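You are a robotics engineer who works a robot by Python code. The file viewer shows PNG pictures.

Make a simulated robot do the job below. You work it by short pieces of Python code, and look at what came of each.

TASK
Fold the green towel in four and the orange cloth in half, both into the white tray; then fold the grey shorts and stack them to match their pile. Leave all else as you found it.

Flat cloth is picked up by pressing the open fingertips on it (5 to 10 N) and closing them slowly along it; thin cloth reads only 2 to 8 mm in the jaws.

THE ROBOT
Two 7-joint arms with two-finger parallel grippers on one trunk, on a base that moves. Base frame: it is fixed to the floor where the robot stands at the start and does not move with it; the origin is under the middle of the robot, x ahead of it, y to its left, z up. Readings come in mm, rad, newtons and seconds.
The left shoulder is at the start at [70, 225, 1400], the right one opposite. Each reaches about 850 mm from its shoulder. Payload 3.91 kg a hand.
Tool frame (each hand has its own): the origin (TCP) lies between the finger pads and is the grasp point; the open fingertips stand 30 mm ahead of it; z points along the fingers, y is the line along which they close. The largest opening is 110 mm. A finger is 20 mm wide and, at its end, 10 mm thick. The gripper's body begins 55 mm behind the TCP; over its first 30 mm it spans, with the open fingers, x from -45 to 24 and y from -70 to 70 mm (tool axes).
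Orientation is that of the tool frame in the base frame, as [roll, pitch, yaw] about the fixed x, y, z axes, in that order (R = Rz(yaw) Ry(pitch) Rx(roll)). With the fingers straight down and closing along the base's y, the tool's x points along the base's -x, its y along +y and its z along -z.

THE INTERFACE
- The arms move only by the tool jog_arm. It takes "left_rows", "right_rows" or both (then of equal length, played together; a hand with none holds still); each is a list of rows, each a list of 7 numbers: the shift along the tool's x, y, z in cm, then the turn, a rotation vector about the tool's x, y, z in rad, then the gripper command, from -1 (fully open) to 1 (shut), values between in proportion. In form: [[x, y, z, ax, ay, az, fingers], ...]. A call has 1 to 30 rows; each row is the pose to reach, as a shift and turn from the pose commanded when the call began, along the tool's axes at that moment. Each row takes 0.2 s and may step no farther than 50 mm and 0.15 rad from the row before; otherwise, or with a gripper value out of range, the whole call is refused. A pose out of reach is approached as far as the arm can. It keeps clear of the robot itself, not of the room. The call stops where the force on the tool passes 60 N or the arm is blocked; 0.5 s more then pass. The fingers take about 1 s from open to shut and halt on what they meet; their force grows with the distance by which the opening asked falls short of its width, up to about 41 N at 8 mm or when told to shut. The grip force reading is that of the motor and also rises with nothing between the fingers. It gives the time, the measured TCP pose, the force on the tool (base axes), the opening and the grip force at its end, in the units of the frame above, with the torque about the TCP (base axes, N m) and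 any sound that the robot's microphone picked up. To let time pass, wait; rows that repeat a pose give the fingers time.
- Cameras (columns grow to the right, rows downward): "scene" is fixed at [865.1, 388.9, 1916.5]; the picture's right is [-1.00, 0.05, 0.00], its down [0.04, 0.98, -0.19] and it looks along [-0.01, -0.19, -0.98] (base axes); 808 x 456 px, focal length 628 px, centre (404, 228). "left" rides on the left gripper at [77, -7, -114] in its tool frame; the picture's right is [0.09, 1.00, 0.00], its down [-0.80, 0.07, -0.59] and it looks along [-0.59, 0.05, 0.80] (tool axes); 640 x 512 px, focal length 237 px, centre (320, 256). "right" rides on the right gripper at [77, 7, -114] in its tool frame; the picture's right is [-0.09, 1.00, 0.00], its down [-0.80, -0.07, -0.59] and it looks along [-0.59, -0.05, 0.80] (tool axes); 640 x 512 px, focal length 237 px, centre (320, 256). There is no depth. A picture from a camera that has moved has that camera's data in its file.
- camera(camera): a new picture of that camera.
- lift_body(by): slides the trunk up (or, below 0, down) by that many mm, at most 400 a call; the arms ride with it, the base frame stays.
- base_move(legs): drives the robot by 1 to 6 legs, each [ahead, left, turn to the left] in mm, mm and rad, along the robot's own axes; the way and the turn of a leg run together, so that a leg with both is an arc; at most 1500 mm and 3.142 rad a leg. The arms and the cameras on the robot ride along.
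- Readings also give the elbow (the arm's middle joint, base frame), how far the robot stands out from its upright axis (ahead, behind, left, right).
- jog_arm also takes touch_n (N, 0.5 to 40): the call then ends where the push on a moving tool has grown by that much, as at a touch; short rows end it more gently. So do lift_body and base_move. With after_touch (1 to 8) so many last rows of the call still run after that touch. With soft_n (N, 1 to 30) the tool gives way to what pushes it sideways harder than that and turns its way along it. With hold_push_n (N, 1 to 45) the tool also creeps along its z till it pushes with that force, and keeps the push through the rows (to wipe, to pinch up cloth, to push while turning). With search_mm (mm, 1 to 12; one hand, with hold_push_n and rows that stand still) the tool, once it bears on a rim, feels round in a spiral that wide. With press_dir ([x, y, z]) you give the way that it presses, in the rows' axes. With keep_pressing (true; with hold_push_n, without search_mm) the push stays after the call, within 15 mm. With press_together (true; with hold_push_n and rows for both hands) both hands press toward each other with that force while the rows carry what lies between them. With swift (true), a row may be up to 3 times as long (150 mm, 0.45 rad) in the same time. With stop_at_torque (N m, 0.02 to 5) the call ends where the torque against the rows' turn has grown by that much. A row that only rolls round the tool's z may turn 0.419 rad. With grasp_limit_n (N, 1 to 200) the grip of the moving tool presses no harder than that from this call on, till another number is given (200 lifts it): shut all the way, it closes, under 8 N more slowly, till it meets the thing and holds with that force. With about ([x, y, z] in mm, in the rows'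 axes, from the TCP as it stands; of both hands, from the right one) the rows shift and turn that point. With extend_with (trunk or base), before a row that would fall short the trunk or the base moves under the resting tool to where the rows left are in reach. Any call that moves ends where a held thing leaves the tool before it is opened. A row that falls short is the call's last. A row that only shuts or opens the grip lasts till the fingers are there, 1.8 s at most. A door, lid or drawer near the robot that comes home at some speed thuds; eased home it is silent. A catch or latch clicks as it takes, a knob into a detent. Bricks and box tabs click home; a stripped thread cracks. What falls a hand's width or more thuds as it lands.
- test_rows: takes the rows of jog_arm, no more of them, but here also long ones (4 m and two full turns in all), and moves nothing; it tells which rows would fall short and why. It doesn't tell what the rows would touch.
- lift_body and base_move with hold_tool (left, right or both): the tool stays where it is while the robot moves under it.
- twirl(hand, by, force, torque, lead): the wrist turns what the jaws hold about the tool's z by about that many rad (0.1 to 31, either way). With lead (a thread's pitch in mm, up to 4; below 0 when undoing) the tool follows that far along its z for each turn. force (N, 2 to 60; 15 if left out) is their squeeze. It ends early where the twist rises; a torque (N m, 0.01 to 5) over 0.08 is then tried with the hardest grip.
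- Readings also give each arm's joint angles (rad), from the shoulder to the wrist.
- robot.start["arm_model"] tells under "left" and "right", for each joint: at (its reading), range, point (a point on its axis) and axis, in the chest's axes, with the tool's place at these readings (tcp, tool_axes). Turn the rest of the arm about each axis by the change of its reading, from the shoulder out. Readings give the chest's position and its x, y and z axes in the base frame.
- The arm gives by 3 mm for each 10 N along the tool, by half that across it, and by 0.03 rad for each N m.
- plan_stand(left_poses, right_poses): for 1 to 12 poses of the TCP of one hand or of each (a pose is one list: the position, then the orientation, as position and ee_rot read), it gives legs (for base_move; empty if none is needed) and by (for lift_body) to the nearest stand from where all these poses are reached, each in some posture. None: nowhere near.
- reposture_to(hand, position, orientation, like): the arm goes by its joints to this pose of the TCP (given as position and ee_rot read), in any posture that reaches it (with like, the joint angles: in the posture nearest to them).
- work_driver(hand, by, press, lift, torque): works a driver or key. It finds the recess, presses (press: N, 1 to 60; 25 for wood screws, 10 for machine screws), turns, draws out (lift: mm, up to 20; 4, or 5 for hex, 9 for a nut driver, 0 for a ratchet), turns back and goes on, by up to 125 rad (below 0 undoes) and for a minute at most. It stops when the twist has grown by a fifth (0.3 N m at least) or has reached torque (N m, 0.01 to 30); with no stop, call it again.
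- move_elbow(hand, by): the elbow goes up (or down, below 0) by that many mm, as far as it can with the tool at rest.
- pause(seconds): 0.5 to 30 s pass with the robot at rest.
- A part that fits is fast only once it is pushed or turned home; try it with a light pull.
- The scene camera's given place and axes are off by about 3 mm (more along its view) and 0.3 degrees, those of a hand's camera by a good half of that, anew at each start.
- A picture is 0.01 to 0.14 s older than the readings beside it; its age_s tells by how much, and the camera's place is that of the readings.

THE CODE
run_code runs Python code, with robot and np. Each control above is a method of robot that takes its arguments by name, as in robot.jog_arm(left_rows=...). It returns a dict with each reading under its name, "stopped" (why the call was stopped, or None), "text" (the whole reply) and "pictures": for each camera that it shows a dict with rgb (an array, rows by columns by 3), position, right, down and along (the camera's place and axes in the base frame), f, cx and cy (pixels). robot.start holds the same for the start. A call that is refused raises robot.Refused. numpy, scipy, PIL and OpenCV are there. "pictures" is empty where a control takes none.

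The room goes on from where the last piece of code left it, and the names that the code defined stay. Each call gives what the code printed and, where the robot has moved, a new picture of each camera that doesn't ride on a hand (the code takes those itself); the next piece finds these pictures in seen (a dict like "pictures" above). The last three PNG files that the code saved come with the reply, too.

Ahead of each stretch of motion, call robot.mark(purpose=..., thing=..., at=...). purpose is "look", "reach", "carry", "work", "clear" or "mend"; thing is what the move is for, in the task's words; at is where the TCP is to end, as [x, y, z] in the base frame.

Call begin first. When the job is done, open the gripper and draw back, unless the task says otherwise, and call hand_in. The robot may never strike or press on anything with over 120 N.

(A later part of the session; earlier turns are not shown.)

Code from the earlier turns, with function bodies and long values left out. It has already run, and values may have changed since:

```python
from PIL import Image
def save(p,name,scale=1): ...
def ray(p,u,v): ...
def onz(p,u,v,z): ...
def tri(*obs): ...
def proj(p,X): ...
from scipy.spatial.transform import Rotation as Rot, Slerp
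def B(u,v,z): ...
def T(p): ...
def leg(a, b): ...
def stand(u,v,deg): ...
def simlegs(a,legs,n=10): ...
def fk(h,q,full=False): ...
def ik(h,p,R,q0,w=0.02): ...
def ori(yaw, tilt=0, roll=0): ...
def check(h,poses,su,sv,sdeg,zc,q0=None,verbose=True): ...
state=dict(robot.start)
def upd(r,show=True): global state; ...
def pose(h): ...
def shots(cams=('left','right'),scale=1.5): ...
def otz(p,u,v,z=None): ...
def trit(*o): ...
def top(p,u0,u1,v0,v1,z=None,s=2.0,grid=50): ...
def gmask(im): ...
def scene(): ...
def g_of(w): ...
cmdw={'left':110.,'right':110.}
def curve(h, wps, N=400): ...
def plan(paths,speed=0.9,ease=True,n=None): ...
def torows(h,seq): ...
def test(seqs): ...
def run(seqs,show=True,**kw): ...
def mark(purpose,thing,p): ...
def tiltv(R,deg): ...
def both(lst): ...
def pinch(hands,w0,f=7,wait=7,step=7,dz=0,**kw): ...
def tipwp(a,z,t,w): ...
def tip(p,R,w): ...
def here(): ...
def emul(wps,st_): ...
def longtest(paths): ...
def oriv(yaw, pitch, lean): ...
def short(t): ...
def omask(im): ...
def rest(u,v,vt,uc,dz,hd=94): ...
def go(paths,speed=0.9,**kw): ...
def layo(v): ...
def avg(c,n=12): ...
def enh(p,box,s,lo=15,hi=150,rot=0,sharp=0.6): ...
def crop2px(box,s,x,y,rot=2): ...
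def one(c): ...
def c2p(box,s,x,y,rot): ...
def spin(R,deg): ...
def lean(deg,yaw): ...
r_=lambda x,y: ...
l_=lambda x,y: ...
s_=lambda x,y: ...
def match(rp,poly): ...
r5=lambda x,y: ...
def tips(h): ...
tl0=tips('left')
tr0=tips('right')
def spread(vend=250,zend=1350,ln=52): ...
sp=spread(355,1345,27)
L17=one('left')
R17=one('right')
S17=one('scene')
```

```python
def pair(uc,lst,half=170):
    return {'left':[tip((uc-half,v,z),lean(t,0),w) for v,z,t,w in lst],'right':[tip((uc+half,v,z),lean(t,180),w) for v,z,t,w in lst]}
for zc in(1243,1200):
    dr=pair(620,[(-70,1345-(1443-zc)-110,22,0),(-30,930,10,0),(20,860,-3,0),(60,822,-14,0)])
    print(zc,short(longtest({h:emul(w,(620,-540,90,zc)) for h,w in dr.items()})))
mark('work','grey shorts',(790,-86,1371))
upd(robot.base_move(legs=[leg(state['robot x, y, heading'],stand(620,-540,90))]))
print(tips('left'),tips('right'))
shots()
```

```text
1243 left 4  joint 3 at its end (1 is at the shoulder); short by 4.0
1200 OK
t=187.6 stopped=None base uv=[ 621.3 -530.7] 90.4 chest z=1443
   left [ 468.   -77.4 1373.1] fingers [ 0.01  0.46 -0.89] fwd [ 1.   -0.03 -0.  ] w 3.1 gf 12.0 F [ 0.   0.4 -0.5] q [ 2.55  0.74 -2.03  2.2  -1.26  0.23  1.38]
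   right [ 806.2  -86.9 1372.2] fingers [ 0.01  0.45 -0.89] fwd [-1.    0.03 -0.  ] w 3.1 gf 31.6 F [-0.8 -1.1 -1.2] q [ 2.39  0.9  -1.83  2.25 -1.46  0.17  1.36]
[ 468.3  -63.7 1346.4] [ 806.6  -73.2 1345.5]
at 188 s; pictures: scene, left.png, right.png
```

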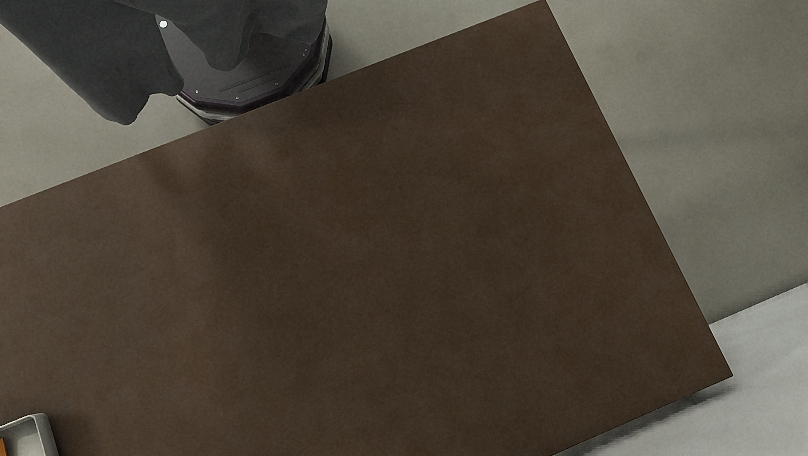

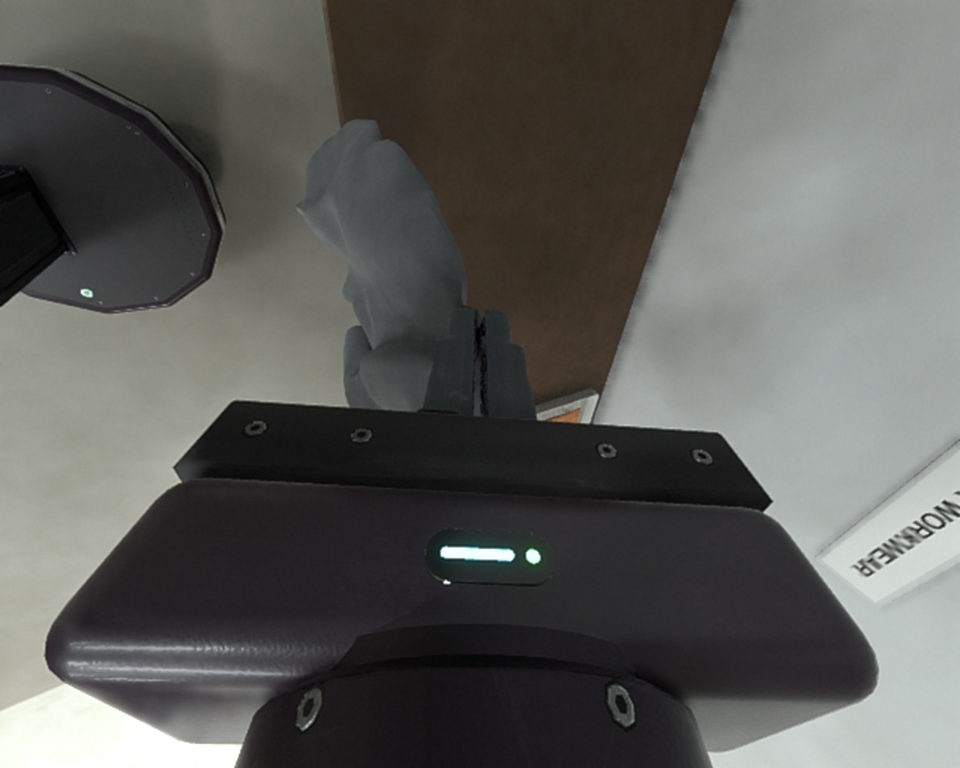

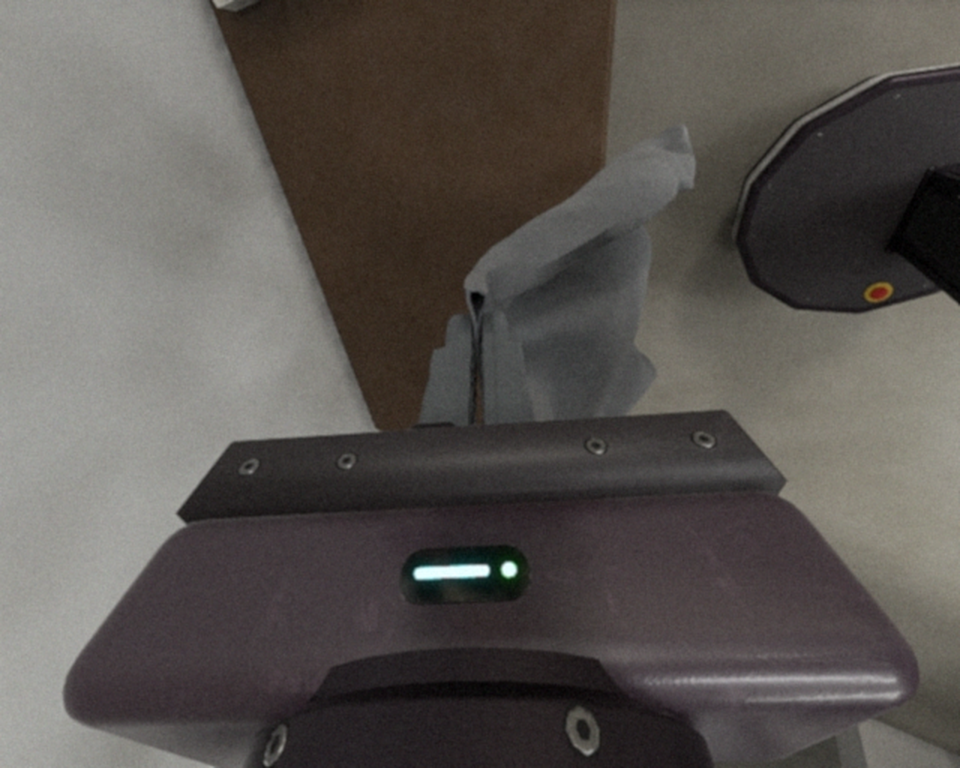

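```python
u0,v0,d0,z0=here()
dr=pair(632,[(-62,1010,22,0),(-25,925,10,0),(22,860,-3,0),(68,824,-14,0)],half=173)
t=longtest({h:emul(w,(u0,v0,d0,z0-250)) for h,w in dr.items()}); print(t); assert 'every row' in t
mark('work','grey shorts',dr['right'][-1][0])
upd(robot.lift_body(by=-250),False)
go(dr,speed=0.7)
print(state['left_elbow'],state['right_elbow'])
shots()
```

```text
every row is in reach
11 rows: every row is in reach
t=198.1 stopped=None base uv=[ 621.3 -530.7] 90.4 chest z=1194
   left [459.3  76.8 851.9] fingers [ 0.   -0.25 -0.97] fwd [ 1. -0.  0.] w 3.1 gf 12.2 F [0.8 0.4 1. ] q [ 1.56 -0.09 -2.55  0.44 -1.31  0.99  0.54]
   right [806.3  76.9 852.6] fingers [ 0.   -0.24 -0.97] fwd [-1. -0. -0.] w 3.1 gf 31.6 F [-1.4 -1.3 -0.9] q [ 1.64  0.03 -2.5   0.63 -1.23  0.91  0.62]
  >> ["left joints allow a turn about the tool's z of: [0.0, 0.0]", "right joints allow a turn about the tool's z of: [2.618, -3.665]"]
[1023.0, -271.0, 1175.0] [1408.0, -127.0, 1198.0]
at 199 s; pictures: scene, left.png, right.png
```

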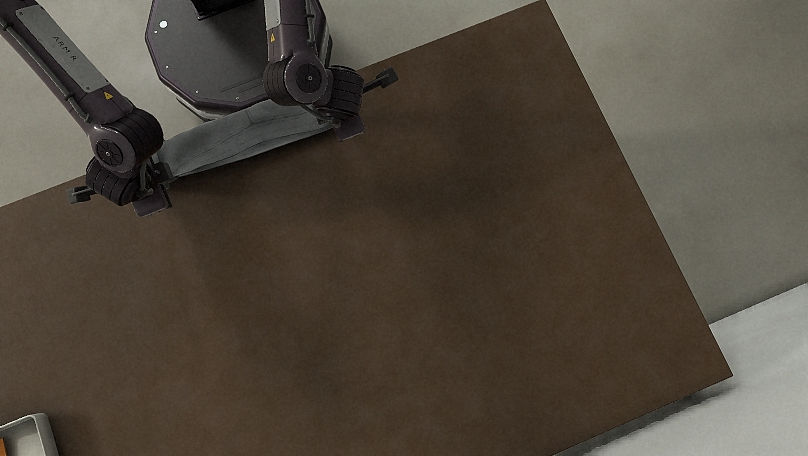

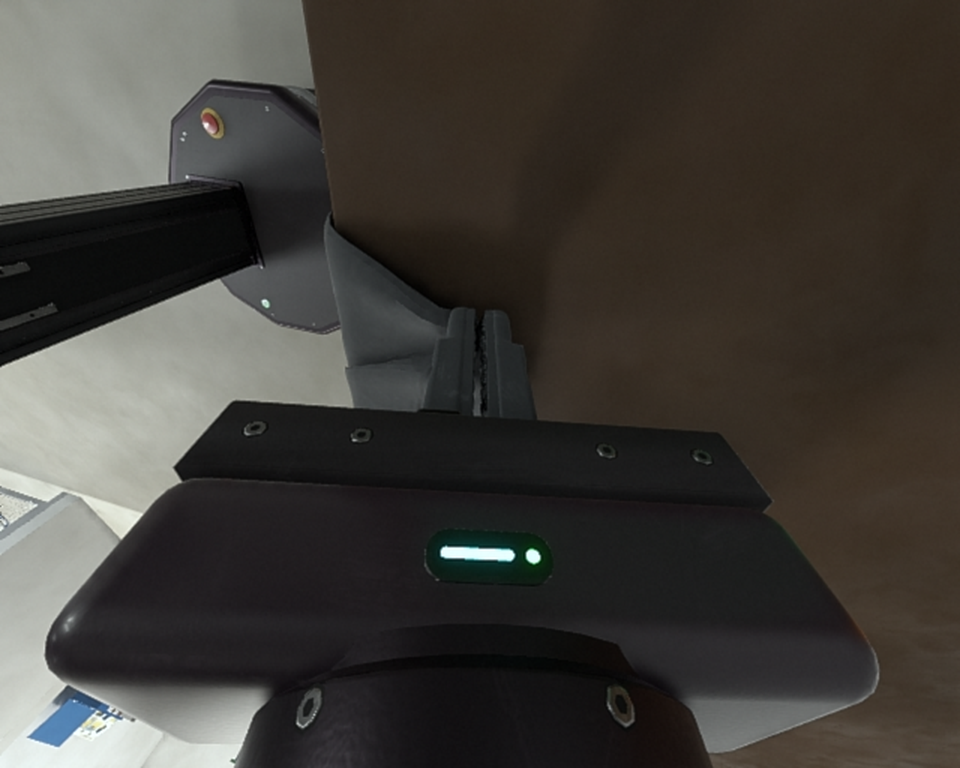

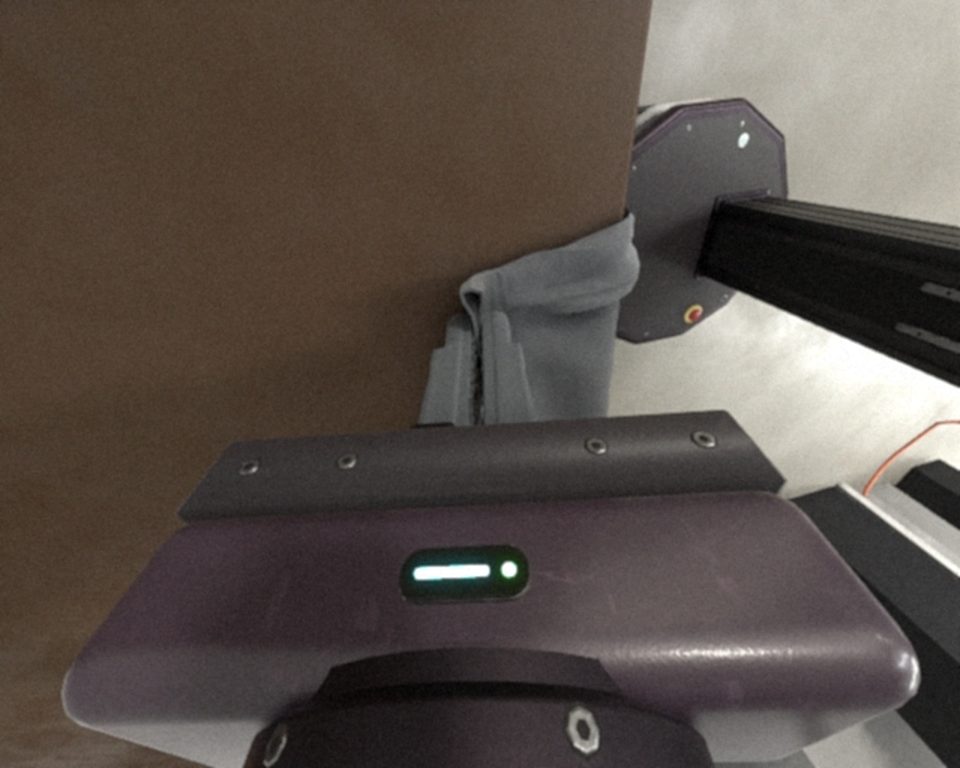

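```python
mark('work','grey shorts',(806,527,852))
upd(robot.base_move(legs=[[450,0,0]]))
print(tips('left'),tips('right'))
S18=avg('scene',5); shots()
def bright(p,lo=10,hi=140):
    q=dict(p); q['rgb']=(np.clip((p['rgb'].astype('f4')-lo)/(hi-lo),0,1)**0.8*255).astype('u1'); return q
Image.fromarray(top(bright(S18),260,1000,-30,620,z=808,s=1.9)).save('t.png')
```

```text
t=202.8 stopped=None base uv=[620.3 -77.5] 90.4 chest z=1194
   left [452.4 526.9 853.4] fingers [ 0.   -0.24 -0.97] fwd [1.   0.01 0.  ] w 3.1 gf 12.0 F [-0.1  0.5  1. ] q [ 1.57 -0.08 -2.54  0.45 -1.31  0.99  0.54]
   right [799.7 528.6 853.4] fingers [ 0.   -0.24 -0.97] fwd [-1.   -0.01 -0.  ] w 3.1 gf 32.1 F [-0.9 -0.6 -0.2] q [ 1.64  0.04 -2.49  0.63 -1.23  0.9   0.62]
[452.5 519.7 824.3] [799.7 521.5 824.2]
scene frame diff 2.3338444864223264
at 203 s; pictures: scene, left.png, right.png, t.png
```

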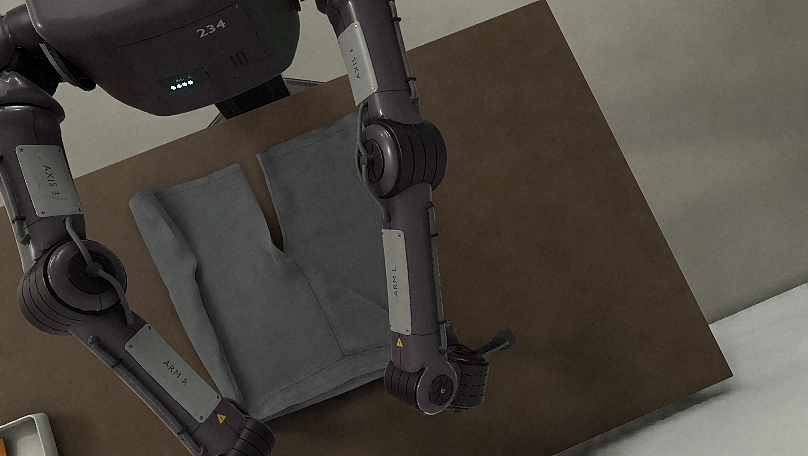

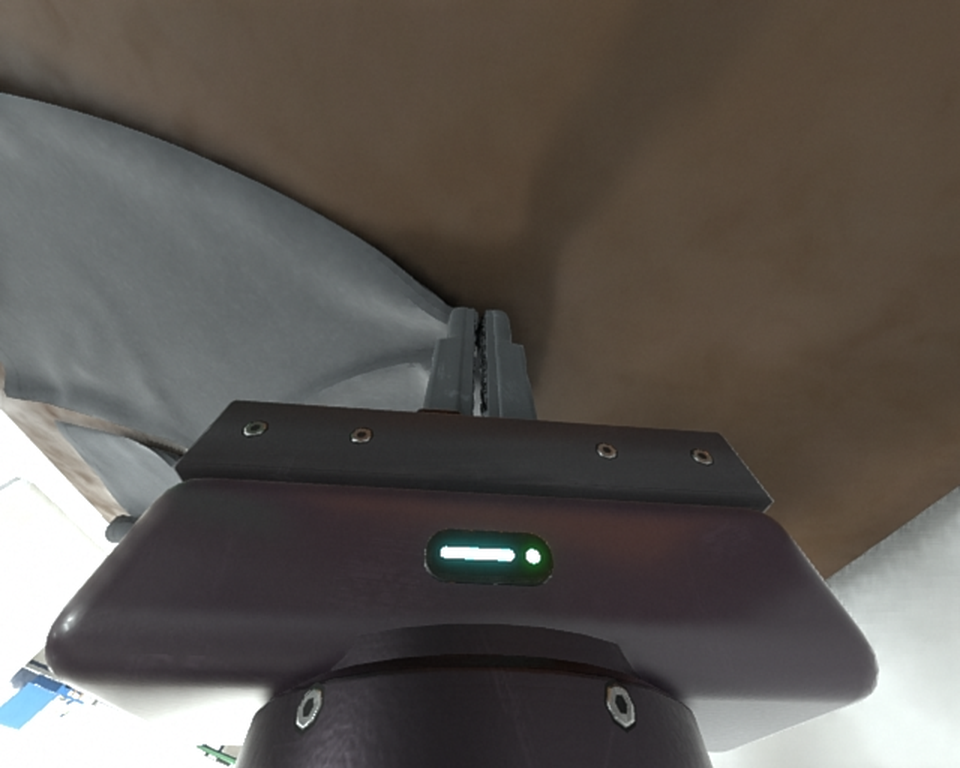

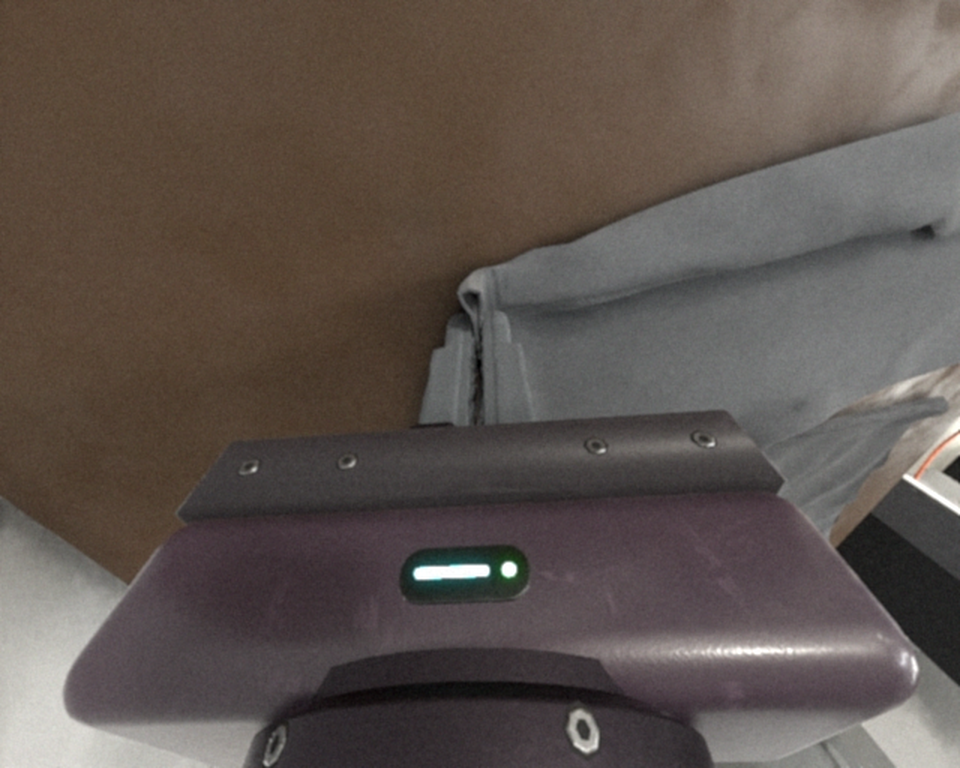

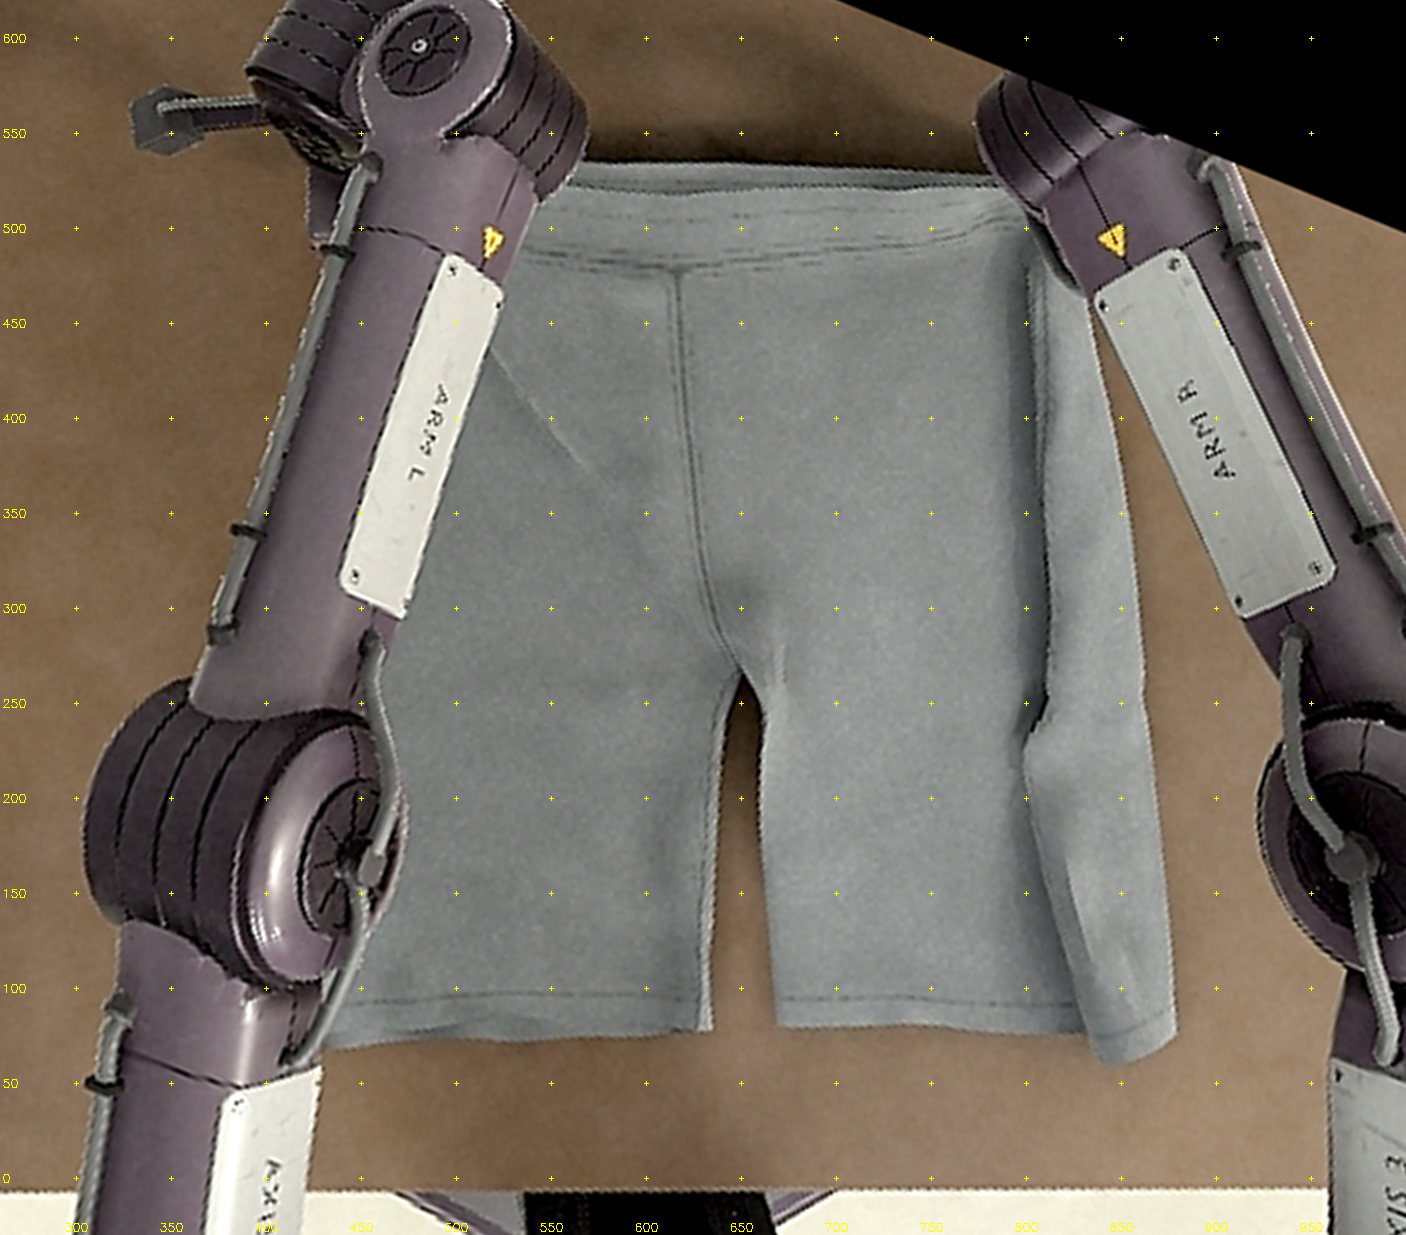

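```python
pL,RLn=pose('left');pR,RRn=pose('right')
mark('clear','grey shorts',pR+[0,10,190])
sq={h:[(p,R,24),(p+[0,3,5],R,24),(p+[0,9,16],R,24),(p+[0,14,30],R,24)] for h,p,R in(('left',pL,RLn),('right',pR,RRn))}
r=test(sq); assert 'every row' in r['text']
run(sq,show=False)
upd(robot.lift_body(by=160))
S19=avg('scene',5); L19=avg('left',4); R19=avg('right',8)
Image.fromarray(top(bright(S19),260,1000,-30,620,z=808,s=1.7)).save('t.png')
Image.fromarray(top(bright(L19),260,760,0,620,z=808,s=1.9)).save('c.png')
Image.fromarray(top(bright(R19,10,170),560,1000,0,620,z=808,s=1.9)).save('d.png')
```

```text
4 rows: left hand would fall short: row 3, 4 (row 3: joint 3 at its end (1 is at the shoulder); short by 13.0 mm and 0.0 rad; another posture of the arm reaches the last pose; with extend_with the robot looks for a place from which the rows are in reach)
right hand would fall short: row 3, 4 (row 3: joint 3 at its end (1 is at the shoulder); short by 7.0 mm and 0.0 rad; another posture of the arm reaches the last pose; with extend_with the robot looks for a place from which the rows are in reach)
Traceback (most recent call last):
  File "code67", line 5, in <module>
    r=test(sq); assert 'every row' in r['text']
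                       ^^^^^^^^^^^^^^^^^^^^^^^^
AssertionError
at 203 s; pictures: scene
```

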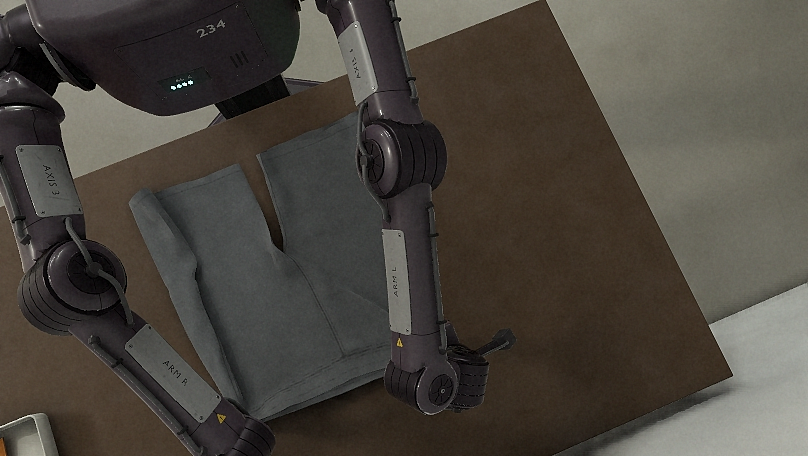

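```python
tl,tr=tips('left'),tips('right')
sq={h:[tip(t+[0,a,z],lean(l,y),24) for a,z,l in[(0,0,-14),(5,5,-12),(12,14,-9),(18,28,-6)]] for h,t,y in(('left',tl,0),('right',tr,180))}
r=test(sq); assert 'every row' in r['text']
mark('clear','grey shorts',sq['right'][-1][0]+[0,0,160])
run(sq,show=False)
upd(robot.lift_body(by=160))
S19=avg('scene',5); L19=avg('left',4); R19=avg('right',8)
Image.fromarray(top(bright(S19),260,1000,-30,620,z=808,s=1.7)).save('t.png')
Image.fromarray(top(bright(L19),260,760,0,620,z=808,s=1.9)).save('c.png')
Image.fromarray(top(bright(R19,10,170),560,1000,0,620,z=808,s=1.9)).save('d.png')
```

```text
4 rows: every row is in reach
  >> ["left joints allow a turn about the tool's z of: [3.84, -2.443]", "right joints allow a turn about the tool's z of: [2.443, -3.84]"]
t=207.9 stopped=None base uv=[620.3 -77.4] 90.4 chest z=1354
   left [ 450.9  540.3 1040.5] fingers [ 0.   -0.11 -0.99] fwd [ 1. -0.  0.] w 24.2 gf 0.0 F [-2.5  0.6 -0.3] q [ 1.68  0.13 -2.16  0.75 -1.32  0.55  0.61]
   right [ 798.4  544.1 1041.4] fingers [-0.   -0.11 -0.99] fwd [-1. -0.  0.] w 24.2 gf 0.0 F [-0.8 -0.  -0.3] q [ 1.73  0.18 -2.29  0.84 -1.22  0.63  0.69]
scene frame diff 2.32916178130971
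left frame diff 3.1040130615234376
right frame diff 3.6238057454427084
at 208 s; pictures: scene, t.png, c.png, d.png
```

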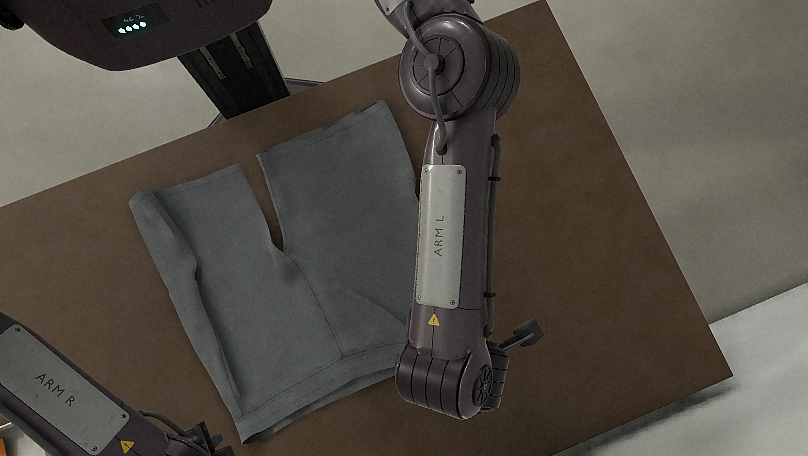

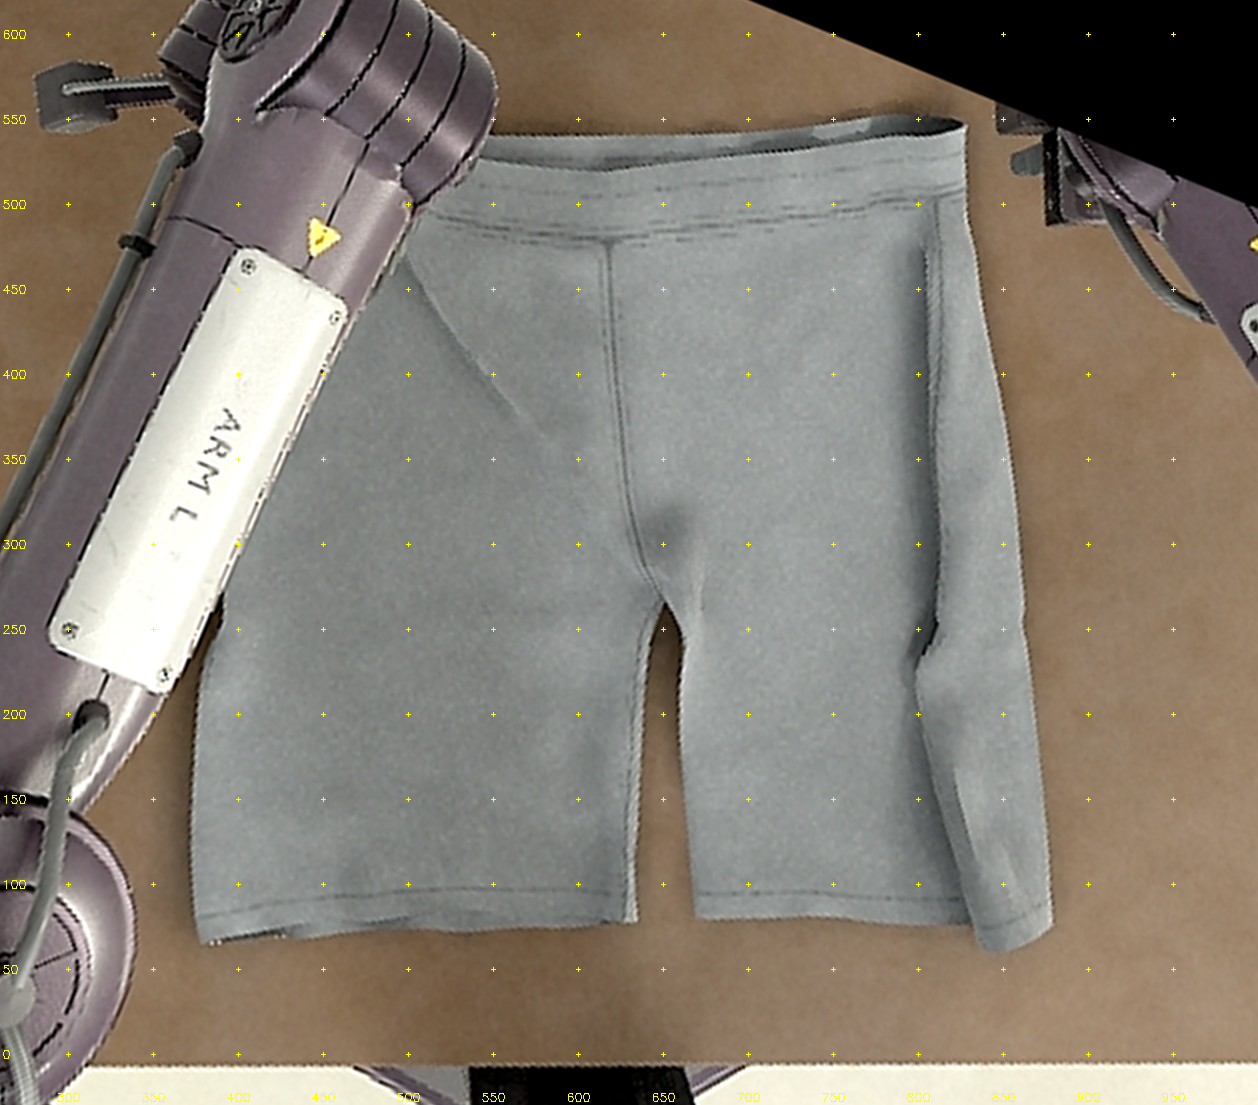

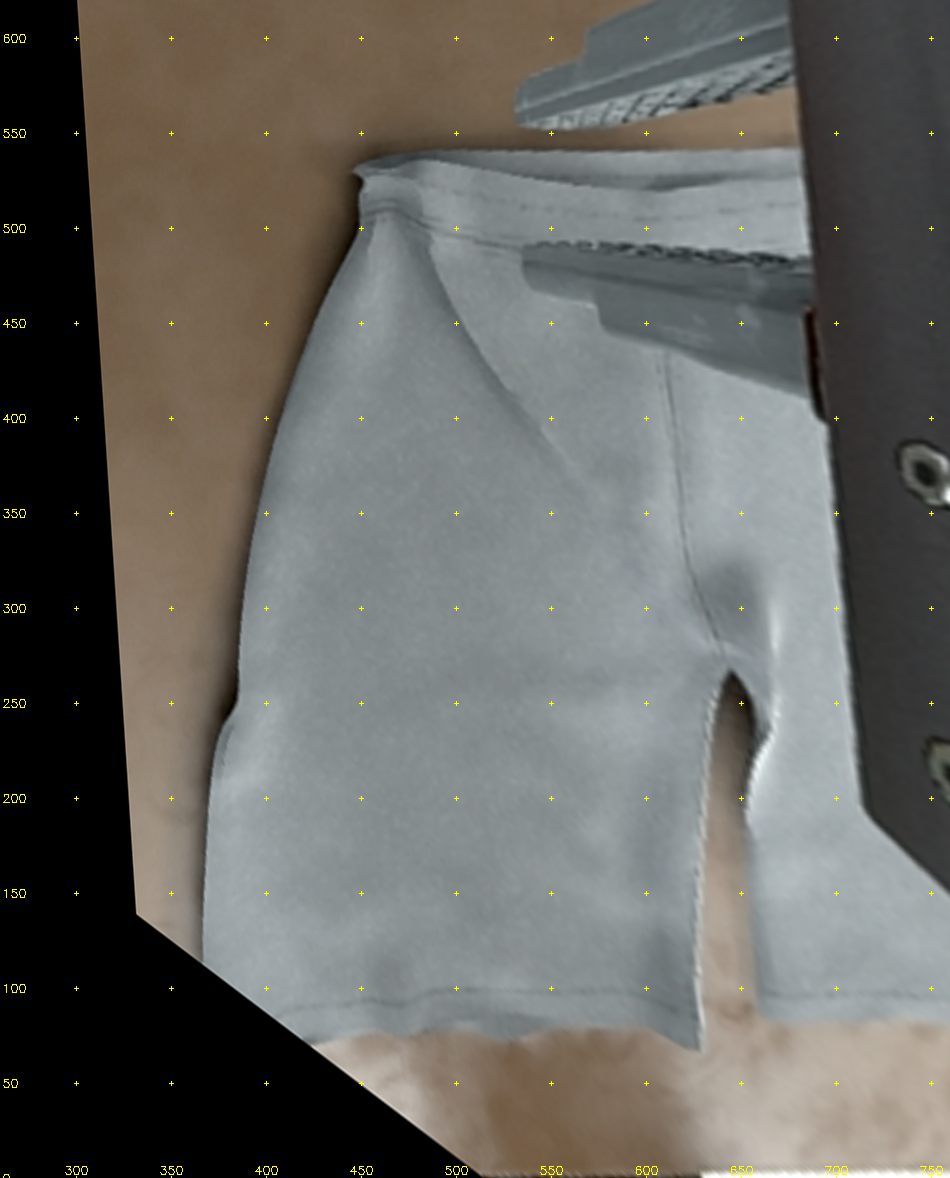

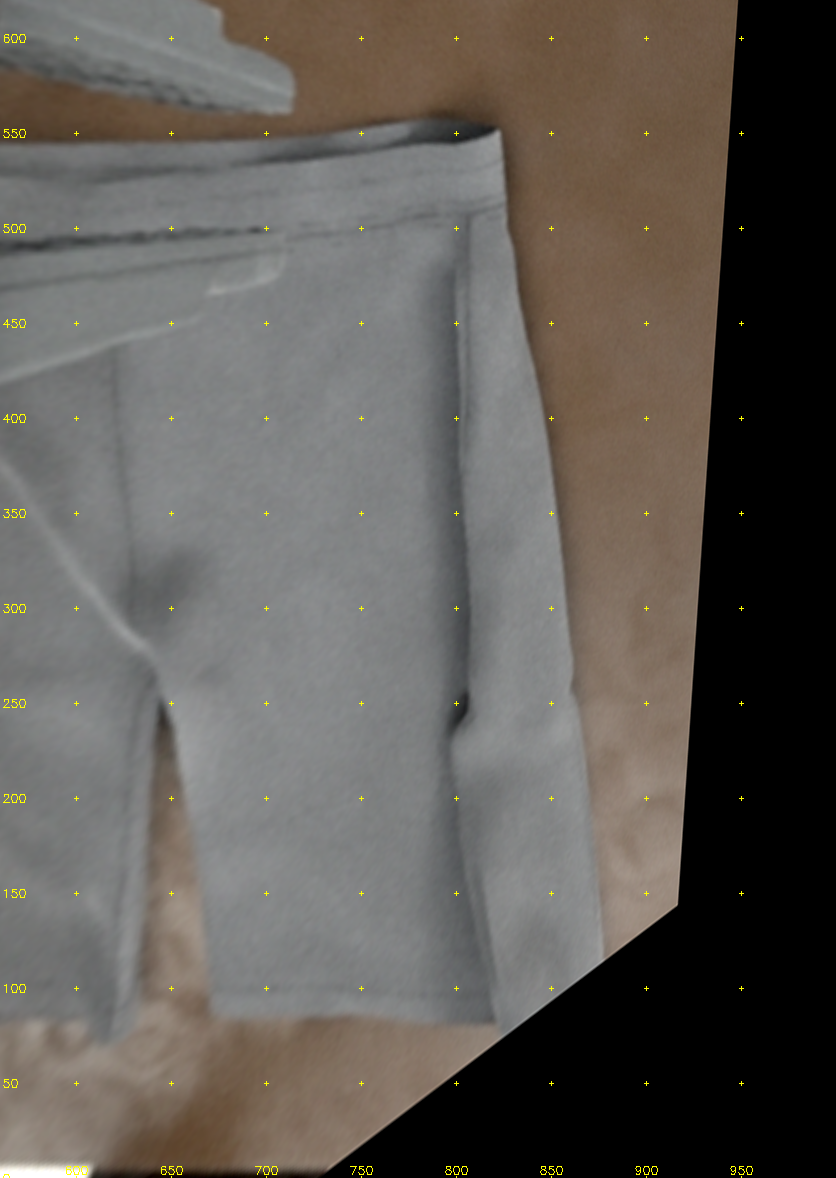

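```python
PW=np.array([636,497.]);PH=np.array([651,118.]); HL=np.linalg.norm(PW-PH)/2
def dirv(a): return np.array([np.cos(np.radians(a)),np.sin(np.radians(a))])
def longpair(C,th,z,ln,w=(0,0),pl=-12,pr=0,ly=-88):
    d=dirv(92.3+th); a=np.array(C)+HL*d; b=np.array(C)-HL*d
    sg=1 if ly<0 else -1
    return tip((*a,z),oriv(ly+th,pl*sg,ln*sg),w[0]), tip((*b,z),oriv(92+th,pr,-ln),w[1])
C0=(PW+PH)/2
def longfold(th,Ce,ly=-88,pl=-12):
    e=dirv(2.3+th); Ce=np.array(Ce,float); Cs=Ce+310*e
    l=[(C0,0,900,0,(60,100)),(C0,0,803,0,(60,100)),(C0+(Cs-C0)*0.1,th*0.1,920,3,(0,0)),(C0+(Cs-C0)*0.55,th*0.55,1070,12,(0,0)),(Cs,th,1105,20,(0,0)),(Ce+270*e,th,1060,22,(0,0)),(Ce+130*e,th,935,25,(0,0)),(Ce,th,822,28,(0,0))]
    pr=[longpair(*x,pl=pl,ly=ly) for x in l]
    return {'left':[p[0] for p in pr],'right':[p[1] for p in pr]}
for ly in(-88,92):
  for th,Ce in[(50,(590,275)),(35,(560,300)),(65,(600,270)),(50,(630,300)),(80,(620,240))]:
    print(ly,th,Ce,short(longtest(longfold(th,Ce,ly))))
```

```text
-88 50 (590, 275) right1, 2, 4, 5, 6, 7, 8  joint 5, 7 at its end (1 is at the shoulder); short by 64.0
-88 35 (560, 300) right1, 2, 4, 5, 6, 7  joint 5, 7 at its end (1 is at the shoulder); short by 64.0
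-88 65 (600, 270) right1, 2, 4, 5, 6, 7, 8  joint 5, 7 at its end (1 is at the shoulder); short by 64.0
-88 50 (630, 300) right1, 2, 4, 5, 6, 7, 8  joint 5, 7 at its end (1 is at the shoulder); short by 64.0
-88 80 (620, 240) right1, 2, 4, 5, 6, 7, 8  joint 5, 7 at its end (1 is at the shoulder); short by 64.0
92 50 (590, 275) right1, 2, 4, 5, 6, 7, 8  joint 5, 7 at its end (1 is at the shoulder); short by 64.0
92 35 (560, 300) right1, 2, 4, 5, 6, 7  joint 5, 7 at its end (1 is at the shoulder); short by 64.0
92 65 (600, 270) right1, 2, 4, 5, 6, 7, 8  joint 5, 7 at its end (1 is at the shoulder); short by 64.0
92 50 (630, 300) right1, 2, 4, 5, 6, 7, 8  joint 5, 7 at its end (1 is at the shoulder); short by 64.0
92 80 (620, 240) right1, 2, 4, 5, 6, 7, 8  joint 5, 7 at its end (1 is at the shoulder); short by 64.0
at 208 s; pictures: scene
```

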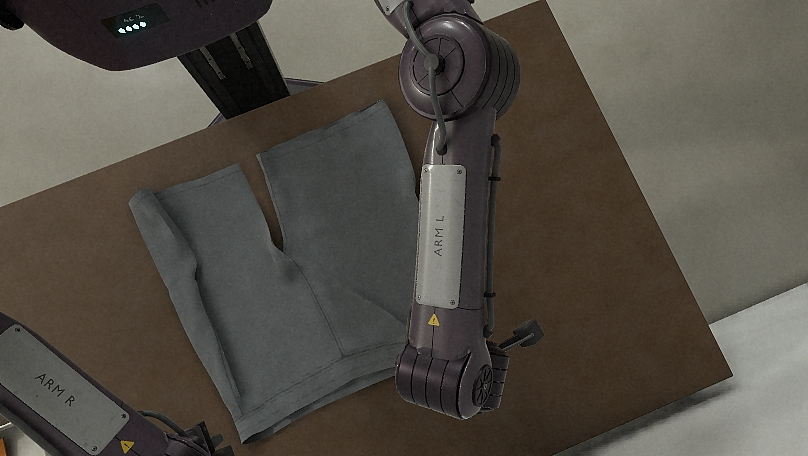

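```python
def longpair(C,th,z,ln,w=(0,0),pl=-12,pr=0,ly=-88,ry=272):
    d=dirv(92.3+th); a=np.array(C)+HL*d; b=np.array(C)-HL*d
    sg=1 if ly<0 else -1; sr=1 if ry>200 else -1
    return tip((*a,z),oriv(ly+th,pl*sg,ln*sg),w[0]), tip((*b,z),oriv(ry+th,pr,ln*sr),w[1])
def longfold(th,Ce,**k):
    e=dirv(2.3+th); Ce=np.array(Ce,float); Cs=Ce+310*e
    l=[(C0,0,900,0,(60,100)),(C0,0,803,0,(60,100)),(C0+(Cs-C0)*0.1,th*0.1,920,3,(0,0)),(C0+(Cs-C0)*0.55,th*0.55,1070,12,(0,0)),(Cs,th,1105,20,(0,0)),(Ce+270*e,th,1060,22,(0,0)),(Ce+130*e,th,935,25,(0,0)),(Ce,th,822,28,(0,0))]
    pr=[longpair(*x,**k) for x in l]
    return {'left':[p[0] for p in pr],'right':[p[1] for p in pr]}
for th,Ce in[(50,(590,275)),(35,(560,300)),(20,(540,310)),(65,(600,270)),(50,(630,300))]:
    print(th,Ce,short(longtest(longfold(th,Ce))))
u0,v0,d0,z0=here()
check('right',[(p,R) for p,R,w in longfold(50,(590,275),ry=92)['right']],u0,v0,d0,z0,q0=[-0.5,0.3,-0.6,2.1,0.3,-1.5,0.4])
```

```text
50 (590, 275) OK
35 (560, 300) right8  the arm would meet the robot's body; short by 22.0
20 (540, 310) right4, 5, 6, 8  joint 4, 5 at its end (1 is at the shoulder); short by 47.0
65 (600, 270) OK
50 (630, 300) OK
right [651.1 118.  930. ] err 0.0 0.000 [-0.23  0.45 -1.02  2.23  0.19 -1.74  0.87] elbow [ 961.1  -59.8 1080.6]
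right [651.1 118.  833. ] err 0.0 0.000 [-0.29  0.4  -0.96  1.96  0.16 -1.47  0.83] elbow [ 948.7  -76.3 1079.2]
right [679.6 140.5 950. ] err 0.0 0.000 [-0.25  0.44 -0.9   2.29  0.12 -1.83  0.73] elbow [ 960.9  -64.4 1081.4]
right [ 807.2  256.9 1099.3] err 40.6 0.124 [-0.27  0.3  -0.26  2.48  0.   -1.98 -0.16] elbow [ 931.   -66.8 1071.1]
right [ 923.3  396.2 1133.2] err 14.7 0.056 [ 0.16  0.21  0.05  2.15 -0.   -1.98 -0.96] elbow [ 909.5   59.  1067.8]
right [ 898.2  363.8 1087.8] err 0.0 0.000 [ 0.01  0.26 -0.05  2.24 -0.   -1.95 -0.82] elbow [ 922.    15.7 1063.8]
right [811.7 251.9 962.2] err 0.0 0.000 [-0.19  0.77 -0.66  2.31 -0.   -1.64 -0.01] elbow [1045.8  -33.9 1130.1]
right [731.4 147.9 848.5] err 0.0 0.000 [ 0.46  0.67 -1.75  2.02 -0.1  -1.64  0.86] elbow [1017.4   97.9 1130.7]
at 208 s; pictures: scene
```

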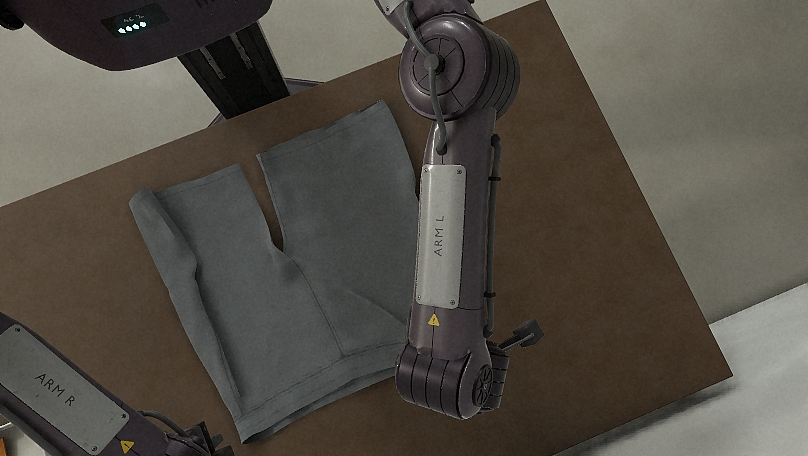

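```python
a,b=longpair(C0,0,832,0,(60,100)); a1,b1=longpair(C0,0,880,0,(60,100))
ap={'left':[((560,512,975),lean(5,-50),45),a1,a],'right':[((735,300,990),lean(-3,230),70),b1,b]}
mark('reach','grey shorts',a[0])
go(ap)
L20=avg('left',4);R20=avg('right',8);S20=one('scene')
Image.fromarray(top(bright(L20),420,860,380,600,z=808,s=3,grid=20)).save('c.png')
Image.fromarray(top(bright(R20,10,150),480,820,40,260,z=808,s=4,grid=20)).save('d.png')
print(tips('left'),tips('right'))
```

```text
15 rows: every row is in reach
t=212.1 stopped=None base uv=[620.3 -77.4] 90.4 chest z=1354
   left [636.  491.2 862.2] fingers [-0.01  0.21 -0.98] fwd [ 0.04 -0.98 -0.21] w 58.9 gf 0.0 F [ 0.2 -0.2 -0.5] q [ 1.33 -0.16 -2.19  0.8  -0.89  0.01 -0.44]
   right [650.7 118.  860.7] fingers [-0.  0. -1.] fwd [ 0.03 -1.   -0.  ] w 100.6 gf 0.0 F [-0.1 -0.7  1. ] q [ 1.36  0.02 -2.34  2.   -0.93 -0.5   0.31]
  >> ["left joints allow a turn about the tool's z of: [2.793, -5.411]", "right joints allow a turn about the tool's z of: [2.967, -3.491]"]
left frame diff 8.477158610026041
right frame diff 2.7983988444010417
[635.8 497.6 832.9] [650.6 118.1 830.7]
at 212 s; pictures: scene, c.png, d.png
```

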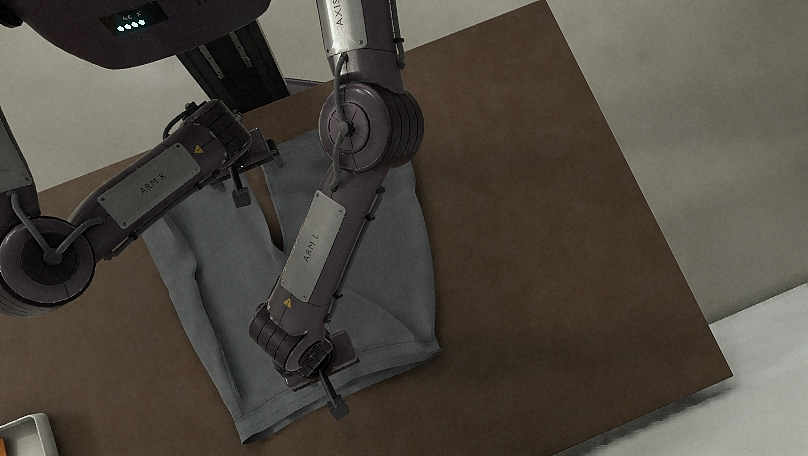

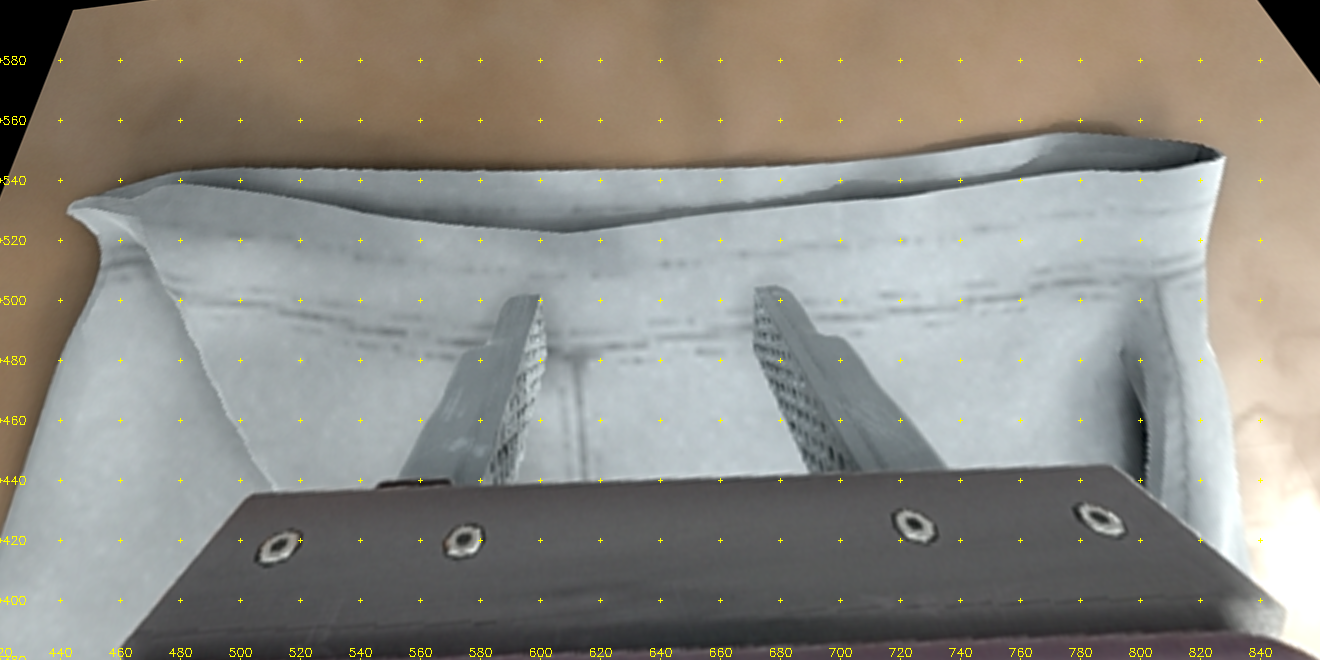

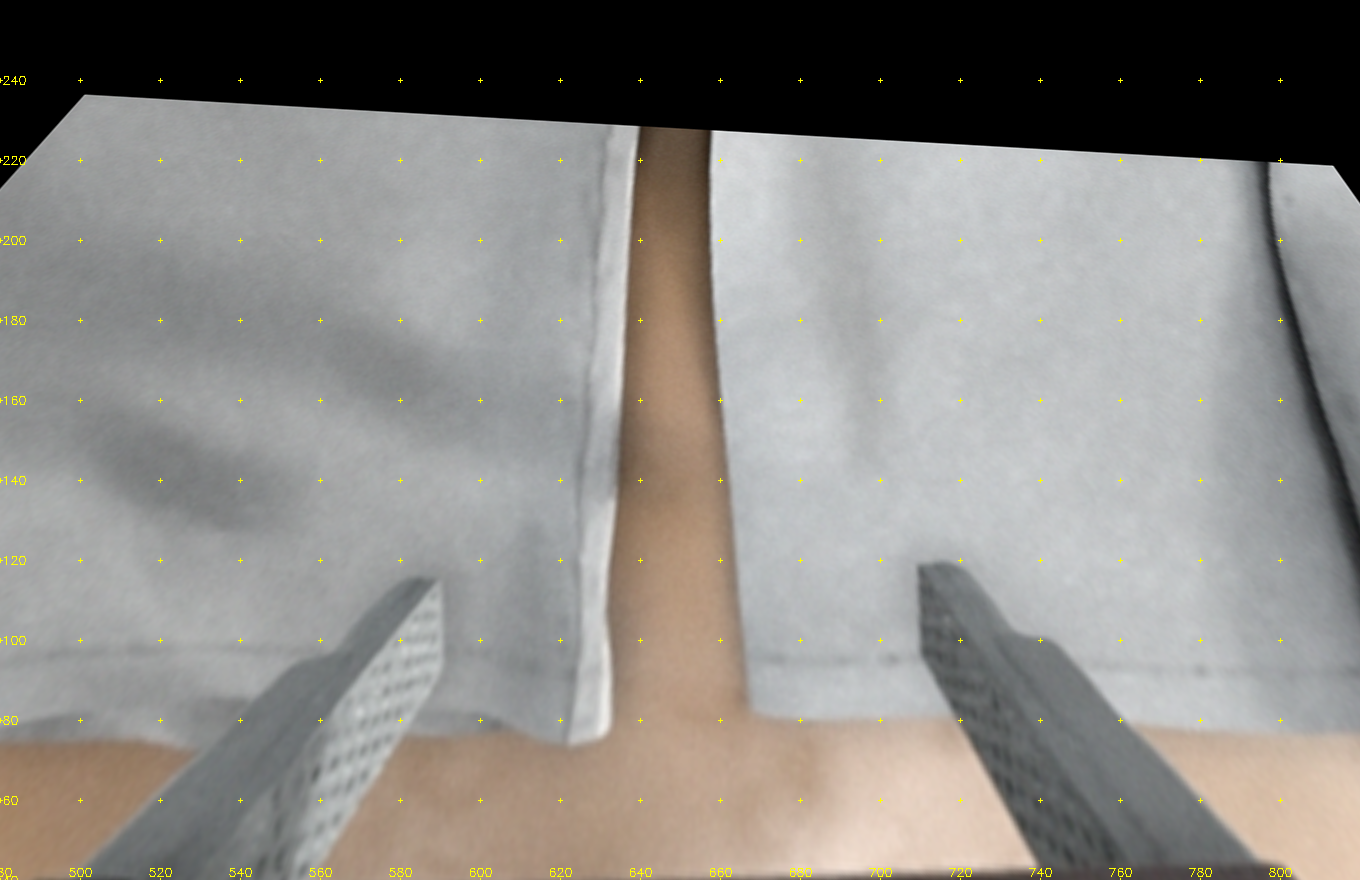

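```python
PW=np.array([630.5,496.]);PH=np.array([648.5,118.]); HL=np.linalg.norm(PW-PH)/2; C0=(PW+PH)/2
def pinch2(w0,f=8,wait=6,n=7,**kw):
    rows={h+'_rows':[[0,0,0,0,0,0,g_of(w)] for w in [w_]*wait+list(np.linspace(w_,14,n+1)[1:])+[0,0]] for h,w_ in w0.items()}
    r=robot.jog_arm(**rows,hold_push_n=f,**kw)
    for h in w0: cmdw[h]=0.
    upd(r); print('  >>',[l for l in r['text'].split('\n') if l.split(':')[0] not in robot.start]); return r
_,RLn=pose('left');_,RRn=pose('right')
mark('work','grey shorts',(630,490,834))
run({'left':[tip((632,496,824),RLn,60),tip((*PW,817),RLn,60)],'right':[tip((649,118,823),RRn,100),tip((*PH,816),RRn,100)]},show=False)
pinch2({'left':60,'right':100},n=8)
L21=avg('left',4);R21=avg('right',8);S21=avg('scene',4)
Image.fromarray(enh(L21,(100,80,540,290),3.2,lo=10,hi=150)).save('c.png')
Image.fromarray(enh(R21,(100,0,540,290),3.2,lo=10,hi=150)).save('d.png')
Image.fromarray(top(bright(S21),300,950,0,620,z=808,s=1.7)).save('t.png')
```

```text
>> ["left joints allow a turn about the tool's z of: [2.793, -5.411]", "right joints allow a turn about the tool's z of: [3.142, -3.491]"]
t=223.5 stopped=None base uv=[620.3 -77.4] 90.4 chest z=1353
   left [631.  492.9 832.9] fingers [-0.01  0.21 -0.98] fwd [ 0.04 -0.98 -0.21] w 8.6 gf 18.9 F [-1.3 -2.4 10.2] q [ 1.25 -0.2  -2.23  0.66 -0.84  0.04 -0.49]
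   right [648.4 118.  832.4] fingers [-0.  0. -1.] fwd [ 0.04 -1.   -0.  ] w 4.7 gf 4.8 F [0.  0.7 7.1] q [ 1.26  0.05 -2.34  1.91 -0.91 -0.54  0.2 ]
  >> ['left_mean force: [-0.5, -1.35, 6.83]', 'right_mean force: [0.2, -0.5, 6.13]', "left joints allow a turn about the tool's z of: [2.793, -5.411]", "right joints allow a turn about the tool's z of: [6.283, -3.316]"]
left frame diff 4.795070393880208
right frame diff 2.8826202392578124
scene frame diff 2.325775505182097
at 224 s; pictures: scene, c.png, d.png, t.png
```

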